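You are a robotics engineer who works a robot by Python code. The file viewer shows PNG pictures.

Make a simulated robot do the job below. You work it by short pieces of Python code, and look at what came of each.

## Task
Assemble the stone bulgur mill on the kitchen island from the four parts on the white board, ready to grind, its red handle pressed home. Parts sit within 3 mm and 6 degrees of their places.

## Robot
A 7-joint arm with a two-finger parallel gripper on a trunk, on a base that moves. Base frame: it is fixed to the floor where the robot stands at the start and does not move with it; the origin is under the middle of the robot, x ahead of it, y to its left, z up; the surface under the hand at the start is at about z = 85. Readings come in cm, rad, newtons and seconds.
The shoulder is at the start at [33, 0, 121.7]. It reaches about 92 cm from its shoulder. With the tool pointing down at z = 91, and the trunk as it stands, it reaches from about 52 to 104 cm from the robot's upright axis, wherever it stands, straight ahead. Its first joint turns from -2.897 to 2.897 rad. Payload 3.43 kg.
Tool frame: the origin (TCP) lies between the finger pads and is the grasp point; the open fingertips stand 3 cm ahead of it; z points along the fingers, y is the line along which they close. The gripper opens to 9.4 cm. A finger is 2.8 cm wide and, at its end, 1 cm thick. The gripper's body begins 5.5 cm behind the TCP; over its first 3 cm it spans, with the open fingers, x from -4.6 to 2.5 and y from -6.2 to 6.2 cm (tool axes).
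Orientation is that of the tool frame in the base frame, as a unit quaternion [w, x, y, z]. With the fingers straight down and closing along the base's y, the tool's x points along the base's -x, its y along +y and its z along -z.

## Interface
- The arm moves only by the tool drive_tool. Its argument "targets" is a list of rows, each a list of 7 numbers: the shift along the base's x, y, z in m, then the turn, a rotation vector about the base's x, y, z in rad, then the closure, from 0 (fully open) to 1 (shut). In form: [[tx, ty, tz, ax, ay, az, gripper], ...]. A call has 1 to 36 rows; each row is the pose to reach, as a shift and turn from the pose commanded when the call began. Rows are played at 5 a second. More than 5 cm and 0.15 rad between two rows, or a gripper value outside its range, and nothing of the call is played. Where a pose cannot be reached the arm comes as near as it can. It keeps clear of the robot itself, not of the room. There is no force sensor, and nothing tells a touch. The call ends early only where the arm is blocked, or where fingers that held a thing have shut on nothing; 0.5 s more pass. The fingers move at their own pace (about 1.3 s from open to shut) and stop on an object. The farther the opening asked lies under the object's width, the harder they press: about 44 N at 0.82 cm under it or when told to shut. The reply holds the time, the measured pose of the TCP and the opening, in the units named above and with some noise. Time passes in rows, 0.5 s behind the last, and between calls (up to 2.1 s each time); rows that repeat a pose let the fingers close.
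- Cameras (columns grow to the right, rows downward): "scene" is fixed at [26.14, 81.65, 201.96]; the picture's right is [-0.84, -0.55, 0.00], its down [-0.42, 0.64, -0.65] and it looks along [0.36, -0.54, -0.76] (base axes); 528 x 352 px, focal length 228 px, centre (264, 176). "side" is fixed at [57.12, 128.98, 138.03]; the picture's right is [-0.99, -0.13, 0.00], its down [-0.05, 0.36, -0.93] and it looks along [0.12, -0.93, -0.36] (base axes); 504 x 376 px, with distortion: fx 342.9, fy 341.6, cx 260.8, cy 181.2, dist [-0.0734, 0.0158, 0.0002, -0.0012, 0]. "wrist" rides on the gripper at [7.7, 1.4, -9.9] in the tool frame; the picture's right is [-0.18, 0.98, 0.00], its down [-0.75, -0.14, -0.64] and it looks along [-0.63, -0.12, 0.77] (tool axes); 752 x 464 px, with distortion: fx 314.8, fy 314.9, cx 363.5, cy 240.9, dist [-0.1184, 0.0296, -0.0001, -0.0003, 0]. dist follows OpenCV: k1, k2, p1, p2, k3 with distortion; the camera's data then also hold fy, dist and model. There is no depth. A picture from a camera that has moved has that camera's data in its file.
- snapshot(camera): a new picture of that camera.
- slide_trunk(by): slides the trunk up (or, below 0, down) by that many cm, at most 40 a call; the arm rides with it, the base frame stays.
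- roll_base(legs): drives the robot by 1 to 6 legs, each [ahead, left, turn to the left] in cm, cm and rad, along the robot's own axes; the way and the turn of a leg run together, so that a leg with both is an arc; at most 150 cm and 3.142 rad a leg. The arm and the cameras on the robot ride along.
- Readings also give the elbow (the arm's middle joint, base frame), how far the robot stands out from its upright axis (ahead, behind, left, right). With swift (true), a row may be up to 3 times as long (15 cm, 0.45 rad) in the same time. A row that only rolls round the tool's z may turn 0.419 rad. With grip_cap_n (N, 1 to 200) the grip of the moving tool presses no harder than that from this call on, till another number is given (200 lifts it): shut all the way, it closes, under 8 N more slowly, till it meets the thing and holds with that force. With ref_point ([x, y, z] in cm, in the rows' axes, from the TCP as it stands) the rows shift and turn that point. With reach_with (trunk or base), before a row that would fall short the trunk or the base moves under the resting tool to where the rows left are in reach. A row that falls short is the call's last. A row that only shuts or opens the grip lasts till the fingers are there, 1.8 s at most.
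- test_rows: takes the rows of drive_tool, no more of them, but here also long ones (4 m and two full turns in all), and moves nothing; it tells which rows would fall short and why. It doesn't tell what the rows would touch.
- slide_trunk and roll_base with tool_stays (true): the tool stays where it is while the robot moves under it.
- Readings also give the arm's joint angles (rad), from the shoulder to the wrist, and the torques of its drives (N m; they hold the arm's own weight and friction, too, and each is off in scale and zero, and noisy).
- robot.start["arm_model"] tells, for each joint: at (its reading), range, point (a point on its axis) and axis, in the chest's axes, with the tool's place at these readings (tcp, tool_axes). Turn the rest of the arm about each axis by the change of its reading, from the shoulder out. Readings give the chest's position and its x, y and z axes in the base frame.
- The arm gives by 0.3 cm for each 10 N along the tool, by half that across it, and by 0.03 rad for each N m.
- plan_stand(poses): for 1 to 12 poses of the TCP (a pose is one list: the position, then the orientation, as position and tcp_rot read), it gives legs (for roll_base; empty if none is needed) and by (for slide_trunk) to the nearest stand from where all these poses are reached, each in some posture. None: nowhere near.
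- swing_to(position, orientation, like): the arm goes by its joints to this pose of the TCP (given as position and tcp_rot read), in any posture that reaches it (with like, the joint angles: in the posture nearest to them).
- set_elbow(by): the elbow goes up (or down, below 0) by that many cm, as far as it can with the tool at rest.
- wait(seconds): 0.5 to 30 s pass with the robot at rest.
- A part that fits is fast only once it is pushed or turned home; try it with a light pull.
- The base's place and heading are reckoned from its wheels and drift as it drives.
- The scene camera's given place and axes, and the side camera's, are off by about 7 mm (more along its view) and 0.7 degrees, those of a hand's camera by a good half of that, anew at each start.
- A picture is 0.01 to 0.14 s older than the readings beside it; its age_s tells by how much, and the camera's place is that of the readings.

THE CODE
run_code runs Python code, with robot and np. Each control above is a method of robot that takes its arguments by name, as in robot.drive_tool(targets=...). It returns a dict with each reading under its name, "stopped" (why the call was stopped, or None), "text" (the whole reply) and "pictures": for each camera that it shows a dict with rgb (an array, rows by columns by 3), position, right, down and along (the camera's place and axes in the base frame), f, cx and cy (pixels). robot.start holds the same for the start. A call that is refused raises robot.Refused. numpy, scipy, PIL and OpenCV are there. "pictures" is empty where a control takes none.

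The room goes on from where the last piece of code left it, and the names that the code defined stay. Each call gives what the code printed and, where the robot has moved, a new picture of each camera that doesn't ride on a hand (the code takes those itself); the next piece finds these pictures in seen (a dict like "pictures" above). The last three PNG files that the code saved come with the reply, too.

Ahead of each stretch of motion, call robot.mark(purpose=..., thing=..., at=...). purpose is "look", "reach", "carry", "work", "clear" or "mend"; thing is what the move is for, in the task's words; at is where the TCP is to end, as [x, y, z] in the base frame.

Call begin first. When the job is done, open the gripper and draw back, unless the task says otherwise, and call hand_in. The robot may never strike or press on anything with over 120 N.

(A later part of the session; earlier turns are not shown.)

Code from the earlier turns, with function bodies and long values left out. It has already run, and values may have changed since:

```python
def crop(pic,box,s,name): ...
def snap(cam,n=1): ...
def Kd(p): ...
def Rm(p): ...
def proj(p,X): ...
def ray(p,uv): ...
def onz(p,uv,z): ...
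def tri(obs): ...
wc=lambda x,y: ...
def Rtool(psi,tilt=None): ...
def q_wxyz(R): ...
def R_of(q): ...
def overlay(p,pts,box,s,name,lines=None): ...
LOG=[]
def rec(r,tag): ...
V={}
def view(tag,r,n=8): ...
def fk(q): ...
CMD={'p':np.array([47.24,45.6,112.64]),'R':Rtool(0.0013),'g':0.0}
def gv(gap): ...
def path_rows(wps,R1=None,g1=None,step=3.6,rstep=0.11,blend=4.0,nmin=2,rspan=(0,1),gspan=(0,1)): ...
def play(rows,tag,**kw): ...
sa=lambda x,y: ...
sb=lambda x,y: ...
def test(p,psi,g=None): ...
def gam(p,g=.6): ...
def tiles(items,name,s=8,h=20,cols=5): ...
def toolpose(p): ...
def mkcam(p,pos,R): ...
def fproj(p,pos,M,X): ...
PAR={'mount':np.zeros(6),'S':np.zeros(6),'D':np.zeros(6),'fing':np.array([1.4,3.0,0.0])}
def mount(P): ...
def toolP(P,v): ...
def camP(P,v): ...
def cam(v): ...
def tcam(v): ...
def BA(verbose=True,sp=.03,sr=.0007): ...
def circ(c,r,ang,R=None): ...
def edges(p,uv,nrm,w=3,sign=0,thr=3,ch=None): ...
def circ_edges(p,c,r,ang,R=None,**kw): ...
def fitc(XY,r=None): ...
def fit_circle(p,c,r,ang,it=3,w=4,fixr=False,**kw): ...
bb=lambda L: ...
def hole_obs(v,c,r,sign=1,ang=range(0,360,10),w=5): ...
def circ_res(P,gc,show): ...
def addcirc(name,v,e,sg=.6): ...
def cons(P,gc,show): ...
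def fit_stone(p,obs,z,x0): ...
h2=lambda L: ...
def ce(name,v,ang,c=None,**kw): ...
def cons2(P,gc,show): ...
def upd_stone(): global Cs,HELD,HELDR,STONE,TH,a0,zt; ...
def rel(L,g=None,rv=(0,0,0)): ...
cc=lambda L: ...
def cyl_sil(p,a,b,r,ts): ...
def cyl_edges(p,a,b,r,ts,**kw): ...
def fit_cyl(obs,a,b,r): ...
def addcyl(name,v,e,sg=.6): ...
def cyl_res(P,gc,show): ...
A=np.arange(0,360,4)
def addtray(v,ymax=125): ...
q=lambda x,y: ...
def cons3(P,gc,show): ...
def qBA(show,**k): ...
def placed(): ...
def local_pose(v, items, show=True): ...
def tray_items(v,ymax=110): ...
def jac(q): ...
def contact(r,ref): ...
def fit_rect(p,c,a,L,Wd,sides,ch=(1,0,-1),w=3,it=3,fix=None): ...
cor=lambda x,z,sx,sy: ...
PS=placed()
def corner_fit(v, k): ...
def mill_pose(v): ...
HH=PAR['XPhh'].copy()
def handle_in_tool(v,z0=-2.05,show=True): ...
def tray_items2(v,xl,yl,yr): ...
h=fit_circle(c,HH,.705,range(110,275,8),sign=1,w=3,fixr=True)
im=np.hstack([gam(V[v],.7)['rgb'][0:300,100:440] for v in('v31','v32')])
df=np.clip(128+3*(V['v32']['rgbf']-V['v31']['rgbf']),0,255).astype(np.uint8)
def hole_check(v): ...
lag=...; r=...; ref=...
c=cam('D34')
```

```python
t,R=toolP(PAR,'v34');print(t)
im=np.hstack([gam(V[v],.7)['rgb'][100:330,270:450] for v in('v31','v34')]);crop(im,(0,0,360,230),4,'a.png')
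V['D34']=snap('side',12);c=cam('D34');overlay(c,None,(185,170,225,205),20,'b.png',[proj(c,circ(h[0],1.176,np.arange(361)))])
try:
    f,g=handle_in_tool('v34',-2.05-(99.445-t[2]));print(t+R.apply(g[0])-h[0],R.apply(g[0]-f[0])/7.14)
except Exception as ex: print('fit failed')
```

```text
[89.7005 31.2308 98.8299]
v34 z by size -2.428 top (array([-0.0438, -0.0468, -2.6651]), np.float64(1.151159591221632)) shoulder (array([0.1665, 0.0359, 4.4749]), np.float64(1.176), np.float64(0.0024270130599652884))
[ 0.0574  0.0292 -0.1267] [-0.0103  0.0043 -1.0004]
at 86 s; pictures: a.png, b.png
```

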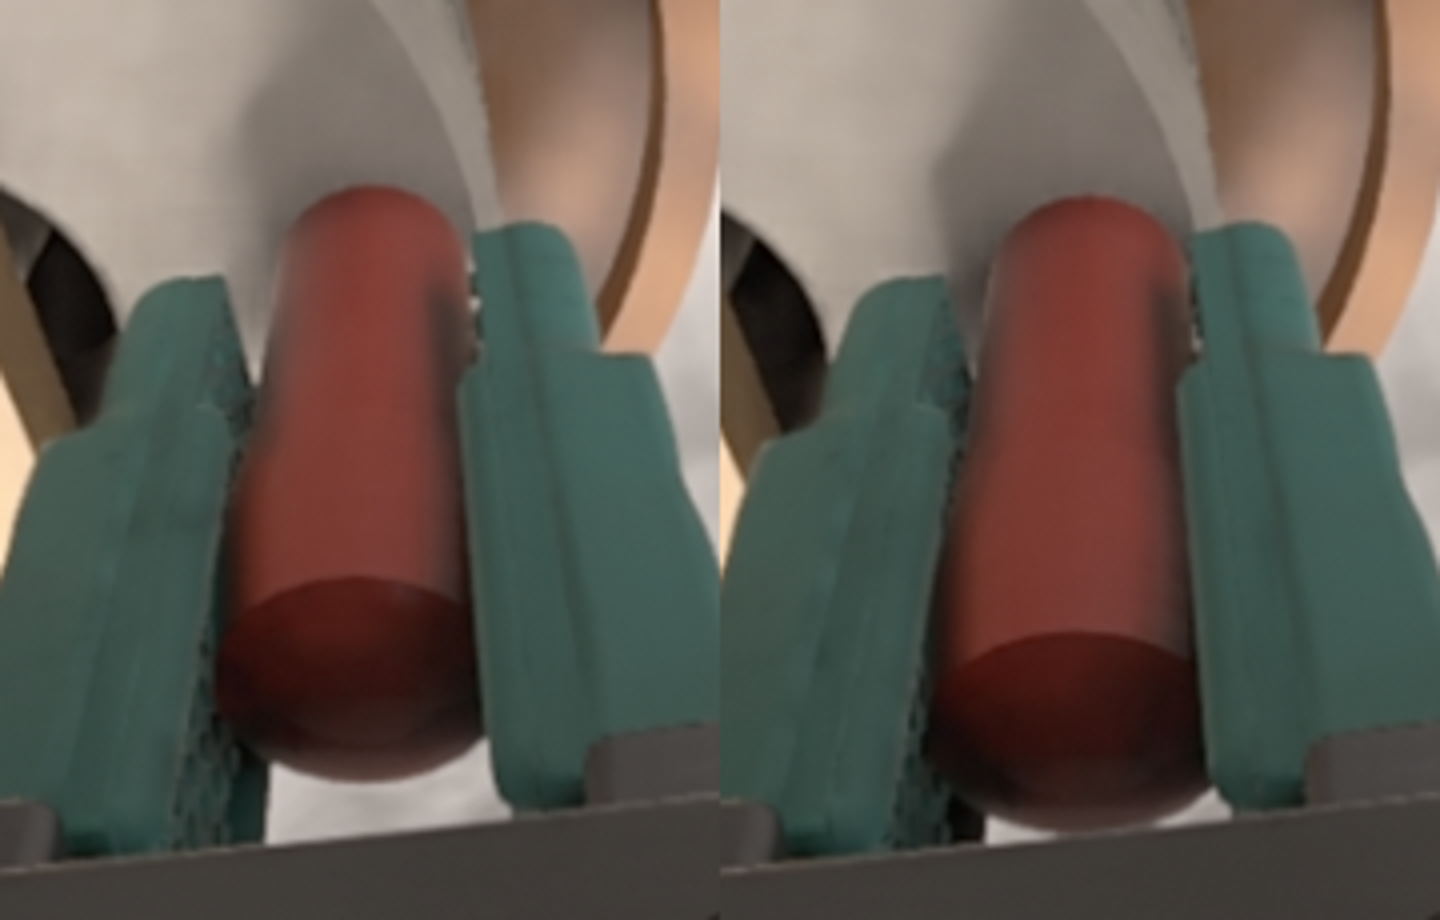

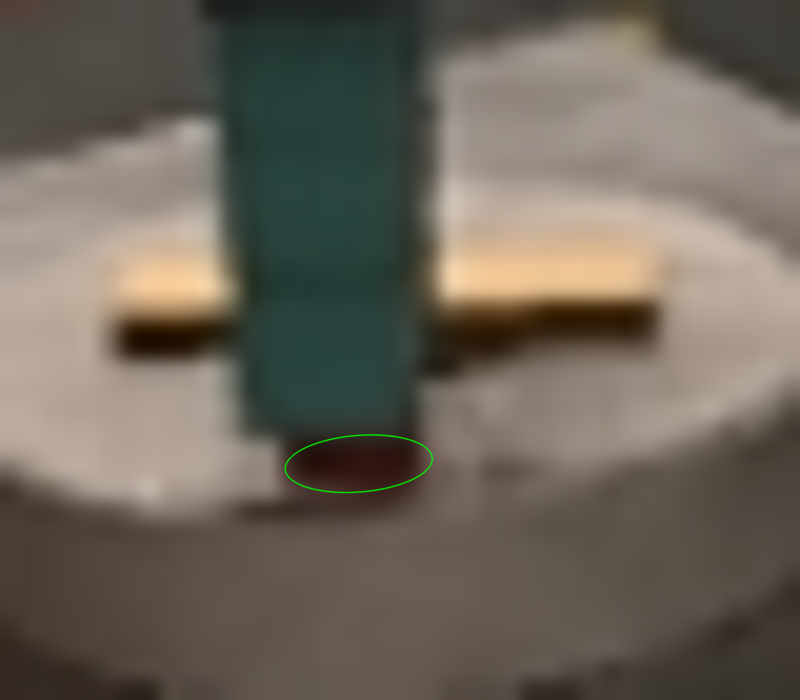

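```python
r=play(rel([(0.03,0,z) for z in(.6,1.15,1.5,1.72,1.85,1.85)]),'pull2');lag,F=contact(r,ref)
p=view('v35',r)
local_pose('v35',tray_items2('v35',300,70,150),False);t,R=local_pose('v35',tray_items2('v35',300,70,150));print(t,t-toolP(PAR,'v34')[0])
df=np.clip(128+3*(V['v35']['rgbf']-V['v34']['rgbf']),0,255).astype(np.uint8);crop(df,(60,0,520,320),3,'b.png')
V['D35']=snap('side',12);crop(np.hstack([V[v]['rgb'][160:230,170:240] for v in('D34','D35')]),(0,0,140,70),11,'c.png')
```

```text
pull2 stopped None | pos [89.75, 31.14, 98.87] rot [0.008, -0.099, 0.995, -0.002] gap 2.51 t 86.9
  q [-1.08, 1.15, 1.421, 1.265, -1.124, -1.56, -0.351] 
  tau [2.15, 20.71, -11.14, 3.69, -2.47, -0.5, 0.08] 
  chest [37.93, 10.93, 135.42] base [5.13, 10.88, -0.003] elbow [57.14, 39.26, 120.65]
  cmd [89.6765 31.1912 99.07  ] err [ 0.0735 -0.0512 -0.2   ] roterr [ 0.0036 -0.0028  0.0023]
  >> moved [-0.0332  0.0573 -0.6353] lag [-0.0632  0.0573 -0.1853] force on tool [ 2.1  1.4 -6.5]
  cam in tool [  7.6298   1.5091 -10.0182]
local [-0.0896 -0.0807  0.0003 -0.0003  0.0004 -0.0002] rms 0.2606118639225605
[89.6692 31.2112 98.8468] [-0.0313 -0.0196  0.0169]
at 87 s; pictures: scene, side, b.png, c.png
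```

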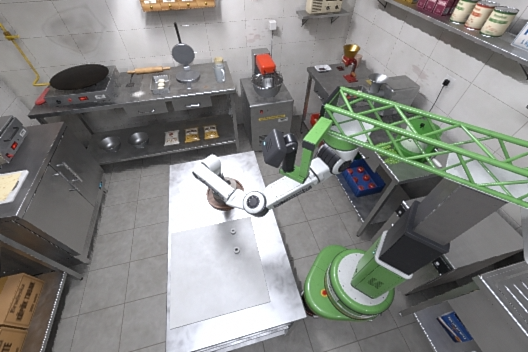

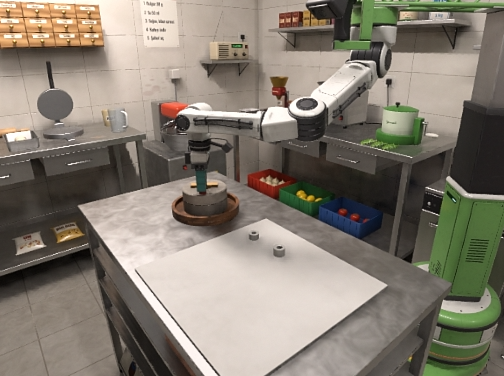

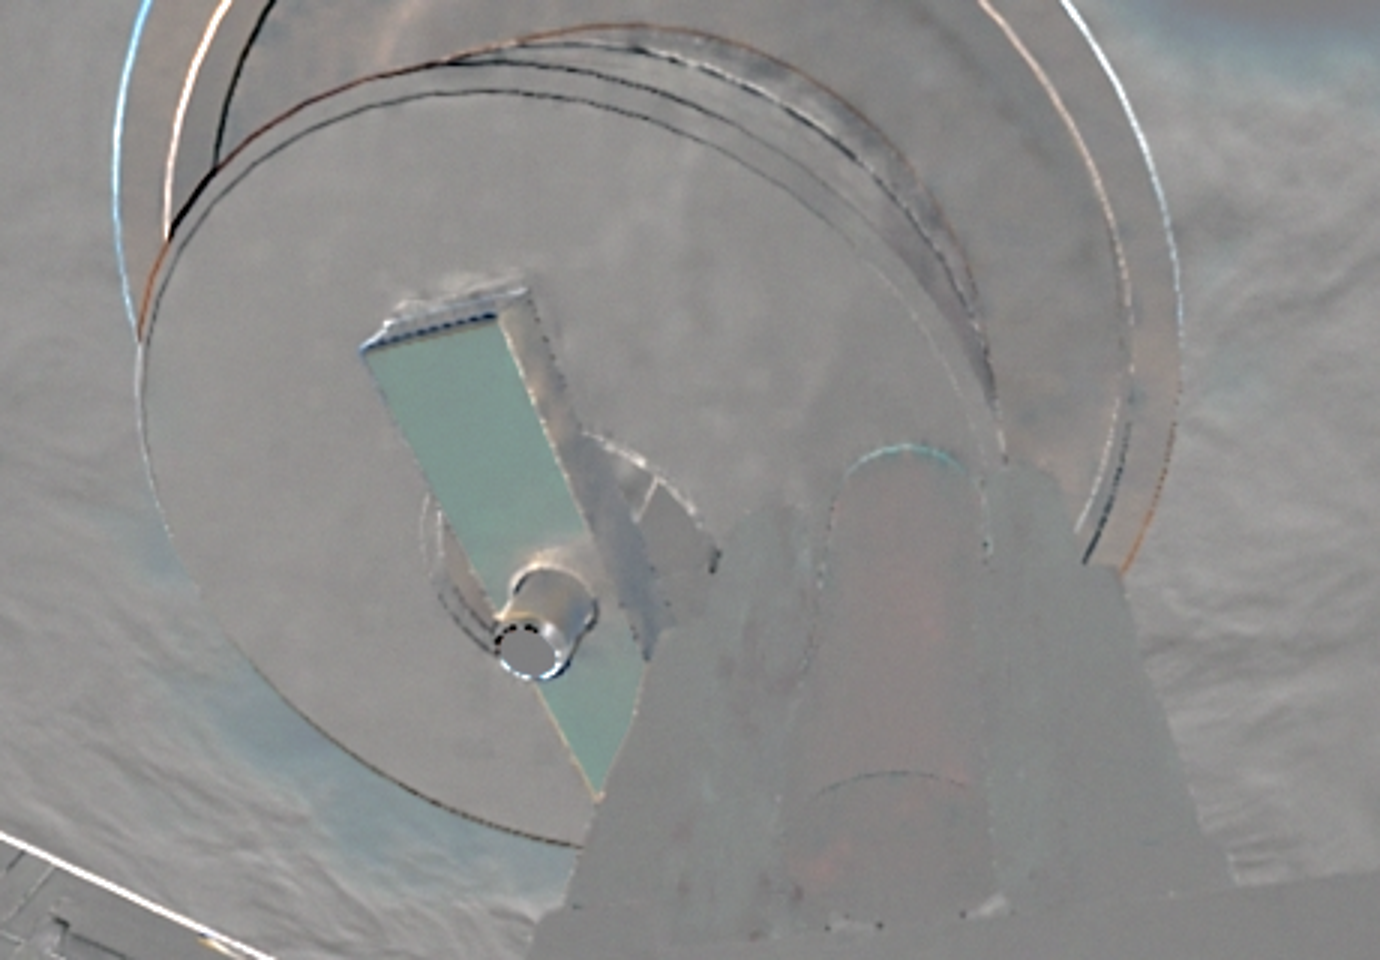

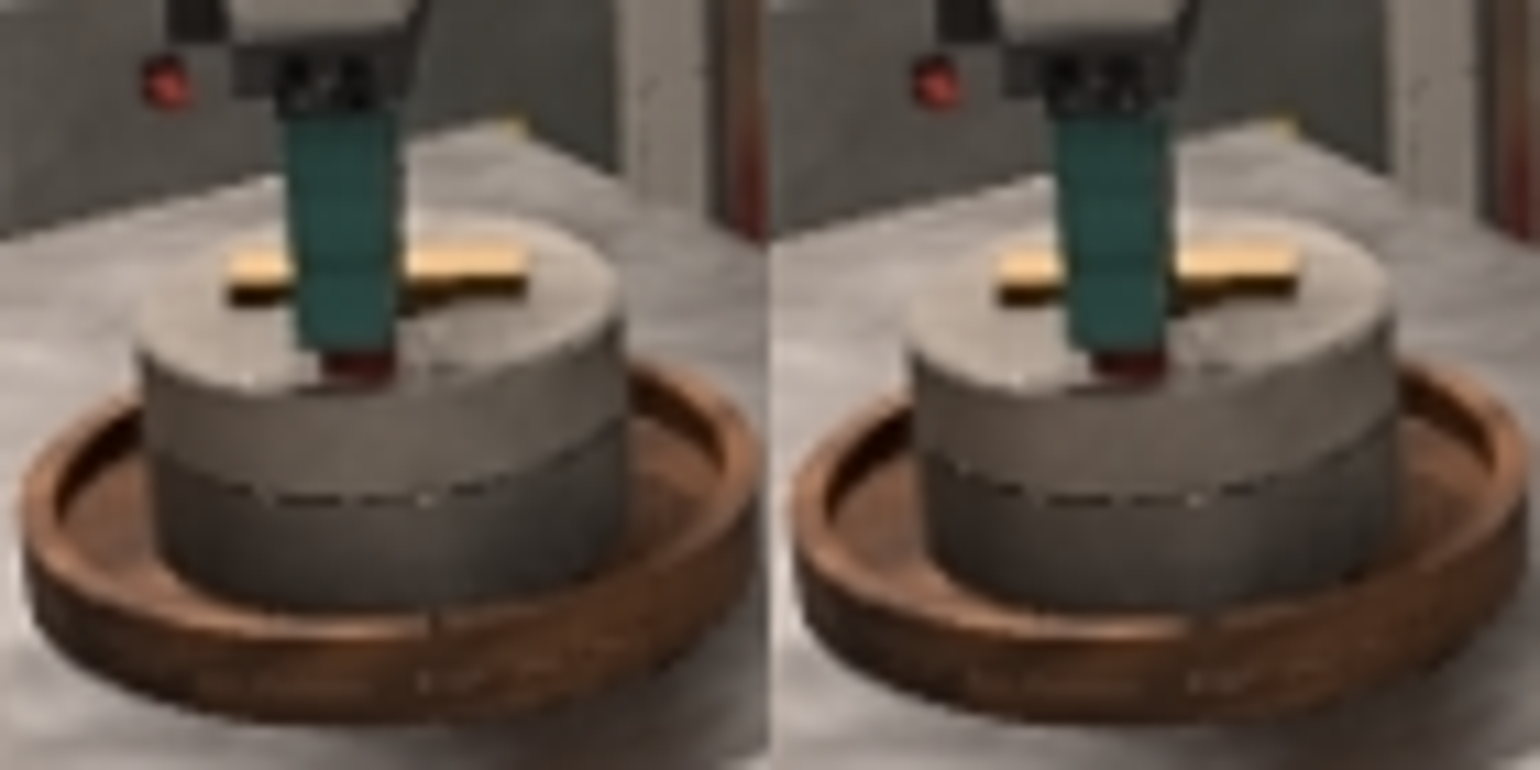

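```python
L={k:v for k,v in LOG}
base=np.mean([L[k]['joint torques'] for k in('v28','v29','h0','h1','clear','h2')],0);sd=np.std([L[k]['joint torques'] for k in('v28','v29','h0','h1','clear','h2')],0);print(base,sd)
wt=1/np.array([.4,.5,.35,.25,.1,.1,.06])
def wrench(x):
    J=jac(x['joint angles']);dt=np.array(x['joint torques'])-base
    w=-np.linalg.lstsq(J.T*wt[:,None],dt*wt,rcond=None)[0];f=-np.linalg.lstsq(J[:3].T*wt[:,None],dt*wt,rcond=None)[0]
    print('  dtau',dt.round(2),'\n  6dof on tool',w.round(2),'force only',f.round(1))
for k in('press','pull','press2','pull2'): print(k);wrench(L[k])
for v,k in(('v29','v29'),('v30','h1'),('v31','press'),('v32','pull'),('v33','clear'),('v34','press2'),('v35','pull2')):
    t,R=toolP(PAR,v);print(k,'seen-cmd',t-L[k]['cmd'],(R*L[k]['cmdR'].inv()).as_rotvec())
```

```text
[ 1.7983 18.825  -8.9067  2.6783 -1.355  -0.0017  0.08  ] [0.2621 0.2465 0.2318 0.1451 0.0472 0.0598 0.0337]
press
  dtau [  2.65 -10.82   9.57  -2.87   1.99   1.09  -0.04] 
  6dof on tool [-4.23  3.64 28.58 -0.75  0.24 -0.04] force only [-5.6  1.6 29.6]
pull
  dtau [-0.11 -1.34  1.08  0.51 -0.43 -0.26 -0.01] 
  6dof on tool [ 4.68  1.66  1.17  0.1   0.62 -0.01] force only [1.9 1.9 1. ]
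press2
  dtau [  0.09 -12.84  11.99  -4.38   3.18   0.9    0.06] 
  6dof on tool [ 1.67  0.86 35.11 -1.01  1.47  0.05] force only [-5.5 -1.9 36.5]
pull2
  dtau [ 0.35  1.88 -2.23  1.01 -1.12 -0.5   0.  ] 
  6dof on tool [ 0.02  0.65 -7.2   0.45 -0.6   0.01] force only [ 2.9  1.9 -7.8]
v29 seen-cmd [-0.0877  0.0311  0.0534] [-0.0005  0.0029  0.0016]
h1 seen-cmd [-0.0298  0.0215  0.0421] [-0.0004  0.0048  0.0003]
press seen-cmd [-0.0417  0.0502  1.2745] [0.     0.0015 0.0005]
pull seen-cmd [-0.1006 -0.0524  0.1002] [ 0.0053 -0.0033  0.0016]
clear seen-cmd [-0.0889  0.0018  0.0753] [0.0012 0.0006 0.0011]
press2 seen-cmd [0.054  0.0395 1.6099] [ 0.0047 -0.0073  0.0013]
pull2 seen-cmd [-0.0073  0.02   -0.2232] [ 0.0055 -0.0035  0.0045]
at 87 s; pictures: none, as the robot has not moved
```

```python
r=play(rel([(.03,.02,0),(.05,.035,0)],rv=(.003,-.004,0)),'pull3');lag,F=contact(r,ref);wrench(r)
p=view('v36',r)
local_pose('v36',tray_items2('v36',300,70,150),False);t,R=local_pose('v36',tray_items2('v36',300,70,150));print(t,t-toolP(PAR,'v34')[0],t-CMD['p'])
```

```text
pull3 stopped None | pos [89.75, 31.14, 98.87] rot [0.008, -0.099, 0.995, -0.002] gap 2.51 t 87.4
  q [-1.08, 1.15, 1.421, 1.264, -1.124, -1.56, -0.351] 
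  tau [2.26, 21.49, -11.57, 3.98, -2.45, -0.24, 0.15] 
  chest [37.93, 10.92, 135.44] base [5.13, 10.88, -0.003] elbow [57.14, 39.26, 120.65]
  cmd [89.7265 31.2262 99.07  ] err [ 0.0235 -0.0862 -0.2   ] roterr [0.0006 0.0012 0.0023]
  >> moved [-0.0353  0.0878 -0.6296] lag [-0.1153  0.0528 -0.1796] force on tool [ 1.2  1.3 -7.8]
  dtau [ 0.46  2.66 -2.66  1.3  -1.1  -0.24  0.07] 
  6dof on tool [-0.28  0.62 -8.26  0.4  -0.4   0.08] force only [ 1.7  1.8 -8.8]
  cam in tool [  7.6298   1.5091 -10.0182]
local [-0.0996 -0.0927  0.0063 -0.0004  0.0003 -0.0002] rms 0.291976146459545
[89.6545 31.2035 98.849 ] [-0.046  -0.0273  0.0191] [-0.072  -0.0227 -0.221 ]
at 87 s; pictures: scene, side
```

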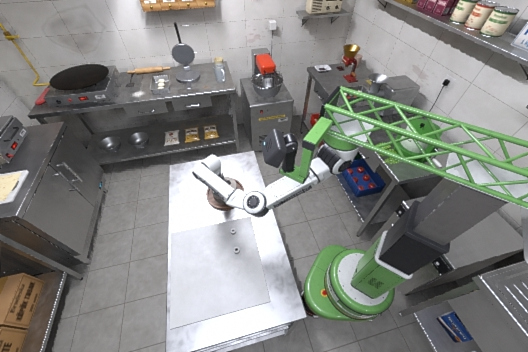

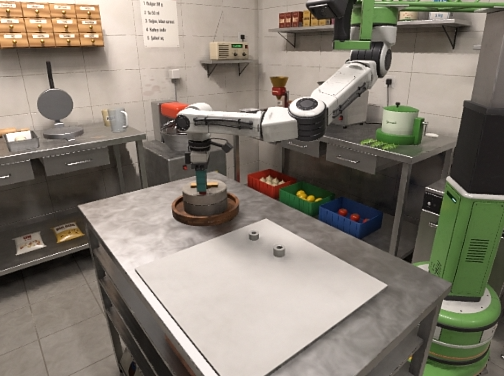

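```python
END=[80,33,110.]
robot.mark(purpose='clear',thing='red handle',at=END)
r=play(rel([(-.02,-.01,-.26)])+rel([(-.02,-.01,-.26)],gv(4.6)),'rel3');p=view('v37',r)
if r['finger_gap']>4.2:
    rows=path_rows([np.r_[CMD['p'][:2],110.],END],Rtool(PS[2]),0.0,step=3.0,blend=3.5,gspan=(.3,.9))
    t=robot.test_rows(targets=rows)['text'];print(len(rows),t)
    if t.startswith('every'):
        r=play(rows,'v38'); p=view('v38',r)
        crop(gam(V['v37'],.75),(60,0,520,320),3,'a.png');crop(p,(160,60,520,330),4,'b.png')
        V['D38']=snap('side',16);crop(V['D38'],(160,150,250,235),11,'c.png')
```

```text
rel3 stopped None | pos [89.67, 31.16, 98.79] rot [0.008, -0.099, 0.995, -0.002] gap 4.62 t 88.4
  q [-1.079, 1.15, 1.421, 1.264, -1.124, -1.56, -0.353] 
  tau [1.29, 18.35, -8.56, 2.9, -1.21, 0.03, 0.06] 
  chest [37.9, 10.91, 135.46] base [5.13, 10.88, -0.003] elbow [57.46, 39.34, 120.73]
  cmd [89.7065 31.2162 98.81  ] err [-0.0365 -0.0562 -0.02  ] roterr [0.0006 0.0012 0.0023]
  cam in tool [  7.616    1.3122 -10.1569]
9 every row is in reach
v38 stopped None | pos [80.02, 32.97, 110.06] rot [0.001, -0.099, 0.995, -0.002] gap 9.4 t 90.6
  q [-1.344, 1.295, 1.422, 1.676, -1.311, -1.738, -0.489] 
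  tau [1.98, 16.28, -9.8, 1.25, -1.35, -0.11, 0.13] 
  chest [37.95, 10.92, 135.38] base [5.13, 10.88, -0.003] elbow [49.41, 45.04, 125.87]
  cmd [ 80.  33. 110.] err [ 0.02 -0.03  0.06] roterr [-0.0038 -0.0024  0.0013]
  cam in tool [ 7.4215  1.3206 -9.9575]
at 91 s; pictures: scene, side, a.png, b.png, c.png
```

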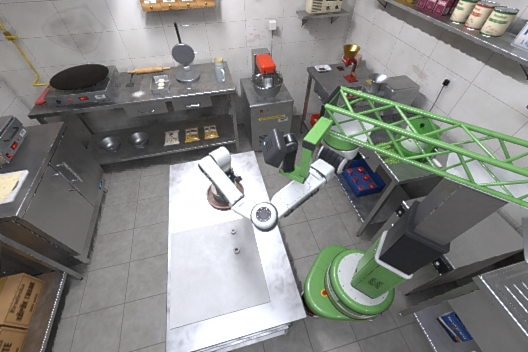

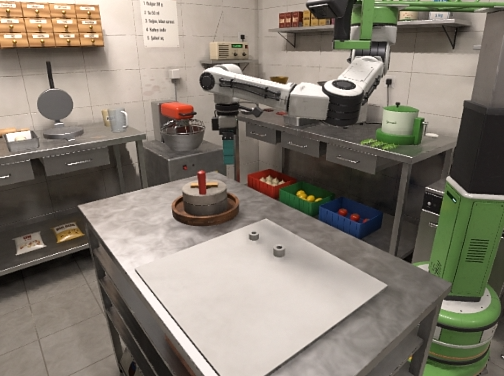

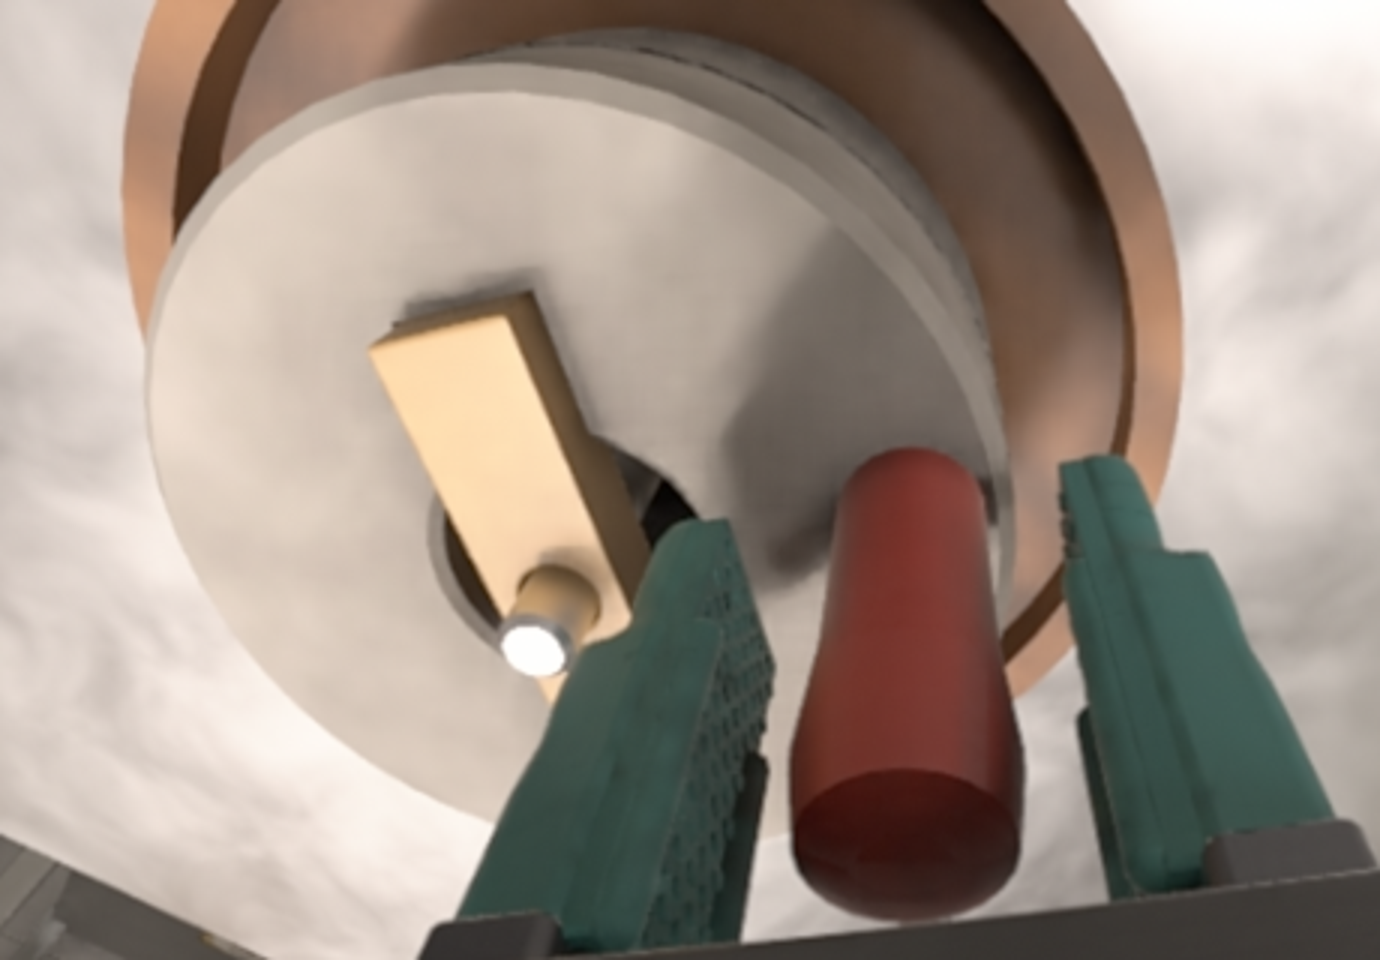

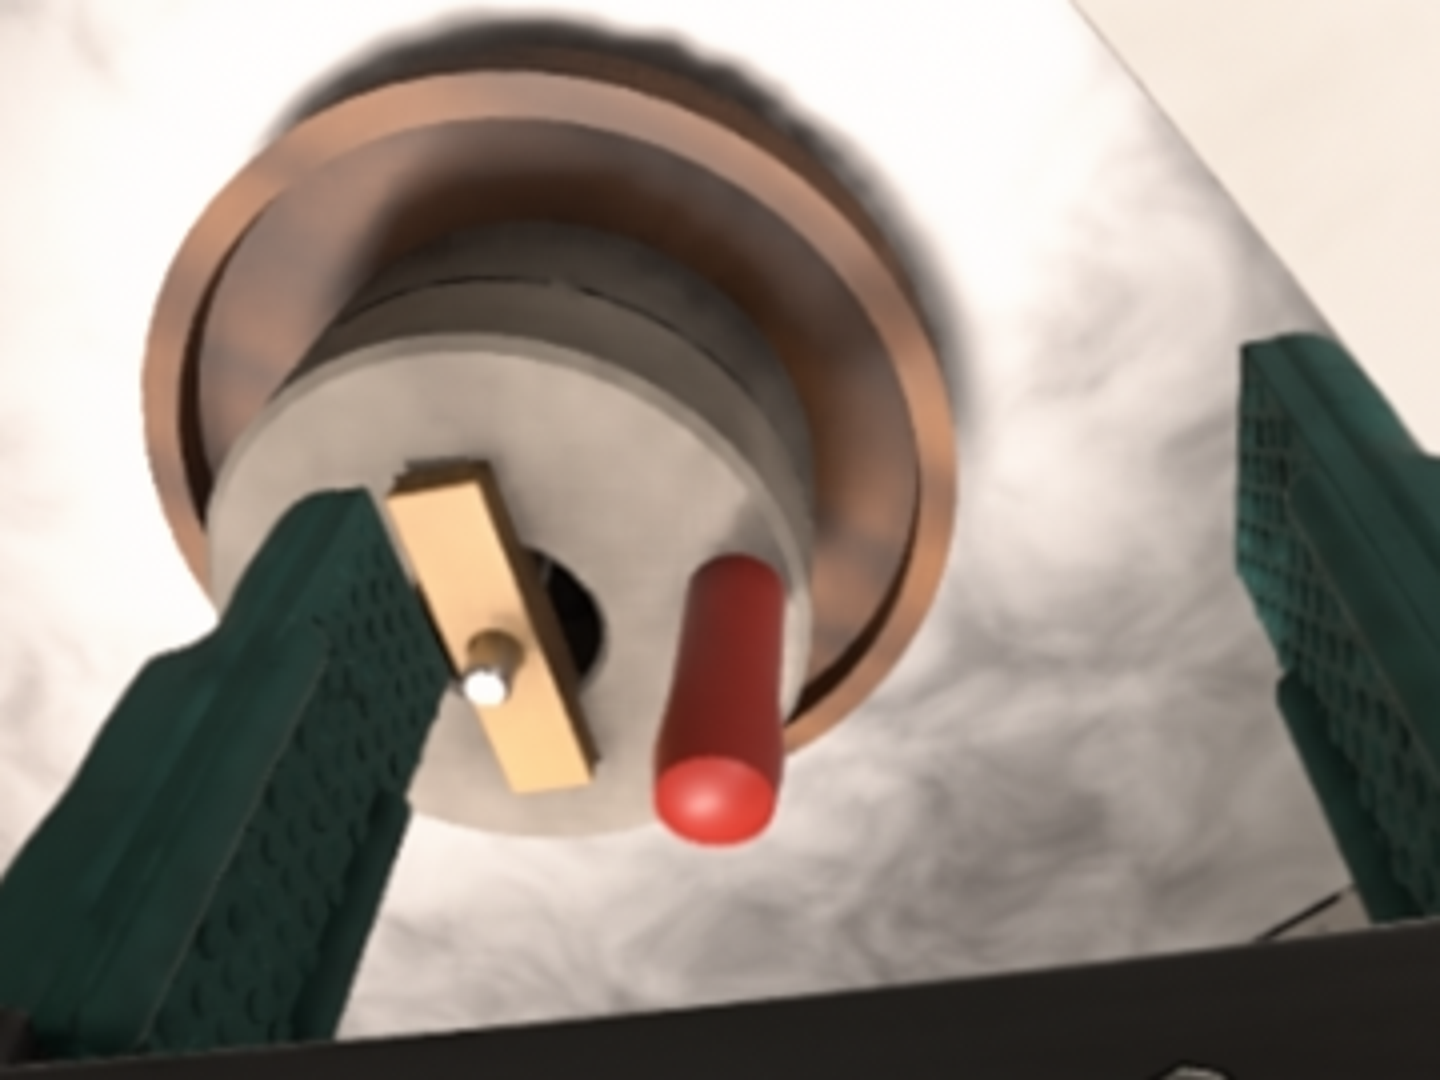

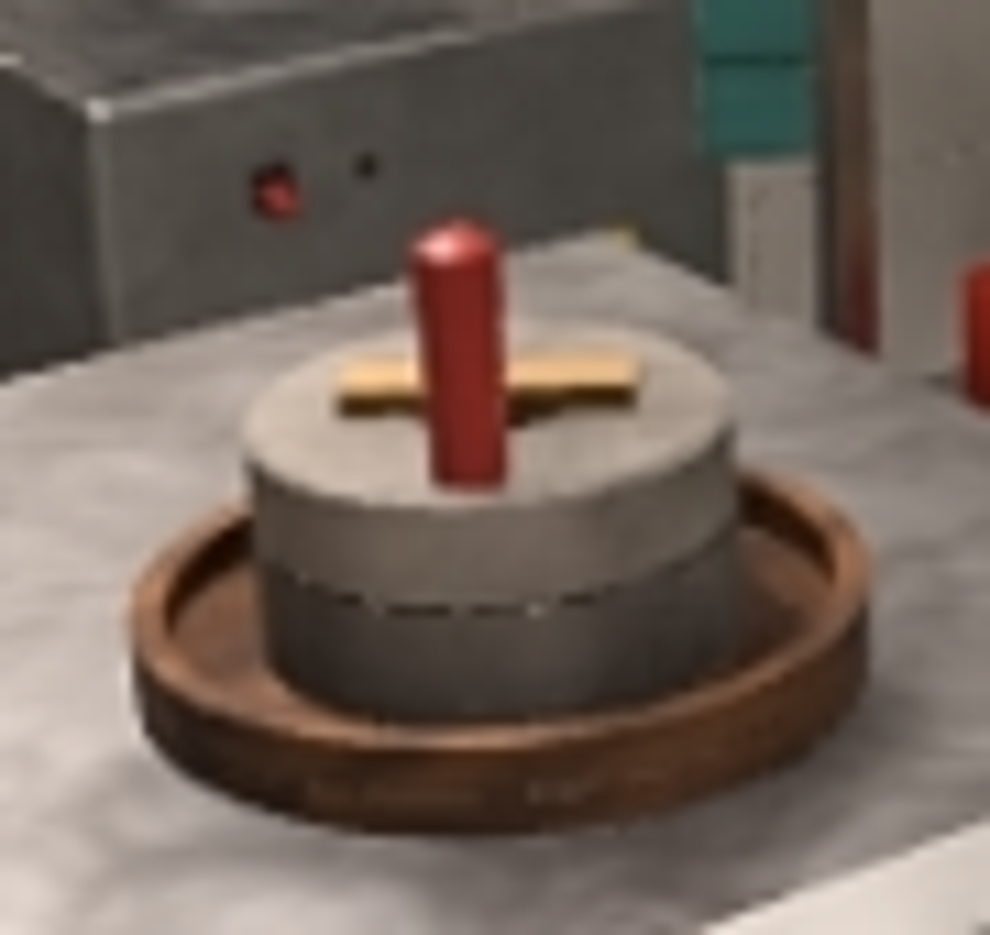

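```python
for i in range(2):
    e=ce('Cto','v38',A,w=3,ch=(1,0,-1),sign=-1,thr=4);e=e[np.where(e[:,0]<300,e[:,1]<200,e[:,1]<240)]
    e2=ce('Cti','v38',A,w=3,sign=1,thr=5);e2=e2[np.where(e2[:,0]<300,e2[:,1]<180,e2[:,1]<230)]
    local_pose('v38',[('Cto',e),('Cti',e2)],i==1);local_pose('v37',tray_items2('v37',300,60,140),i==1)
C=PAR['Clow'][:2];zu=PAR['XPhh'][2]
for v in('v37','v38'):
    c=cam(v)
    f=fit_circle(c,[*C,zu],7.15,range(120,265,5),w=3,sign=-1,thr=1.5,fixr=True);print(v,'stone top off centre',f[0][:2]-C,f[2].round(3))
    f=fit_circle(c,[*C,96.65],.47,range(0,360,15),w=3,sign=-1,fixr=True);print('  pin top off centre',f[0][:2]-C)
    x,m,e=fit_rect(c,[*PS[:2],95.5],PS[2],8.9,2.17,[(1,-1,np.linspace(-4,-1,8),{}),(1,1,np.linspace(-4,1,12),dict(ch=None)),(0,-1,np.linspace(-.8,.8,8),dict(ch=None))],fix=np.array([8.9,2.17]));print('  bridge',x[:2]-C,np.rad2deg(x[2]-PS[2]).round(2),m.round(3))
    g=fit_circle(c,HH,1.176,range(120,235,10),w=3,ch=(1,-1,0),sign=-1,fixr=True)
    f=fit_circle(c,HH+[0,0,7.05],1.192,range(140,220,8),w=6 if v=='v37' else 3,ch=(1,1,1),fixr=True);print('  handle foot',g[0]-HH,'top',f[0]-HH)
```

```text
local [-0.2377 -0.0337  0.1258  0.0019 -0.0004 -0.0004] rms 0.801064222795142
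local [-0.0691  0.0312 -0.0012  0.0002  0.0003 -0.0001] rms 0.2316213267490837
v37 stone top off centre [-0.0109  0.0415] 0.006
  pin top off centre [ 0.1063 -0.0809]
  bridge [-0.0498  0.0114] -0.25 0.005
  handle foot [-0.0429  0.016   0.    ] top [ 0.0763 -0.0032  7.05  ]
v38 stone top off centre [-0.0341  0.0033] 0.008
  pin top off centre [ 0.1359 -0.0768]
  bridge [-0.065  -0.0117] 0.55 0.01
  handle foot [0.044  0.0574 0.    ] top [ 0.0881 -0.0251  7.05  ]
at 91 s; pictures: none, as the robot has not moved
```

Request:
hand_in()

```text
Handed in.
```

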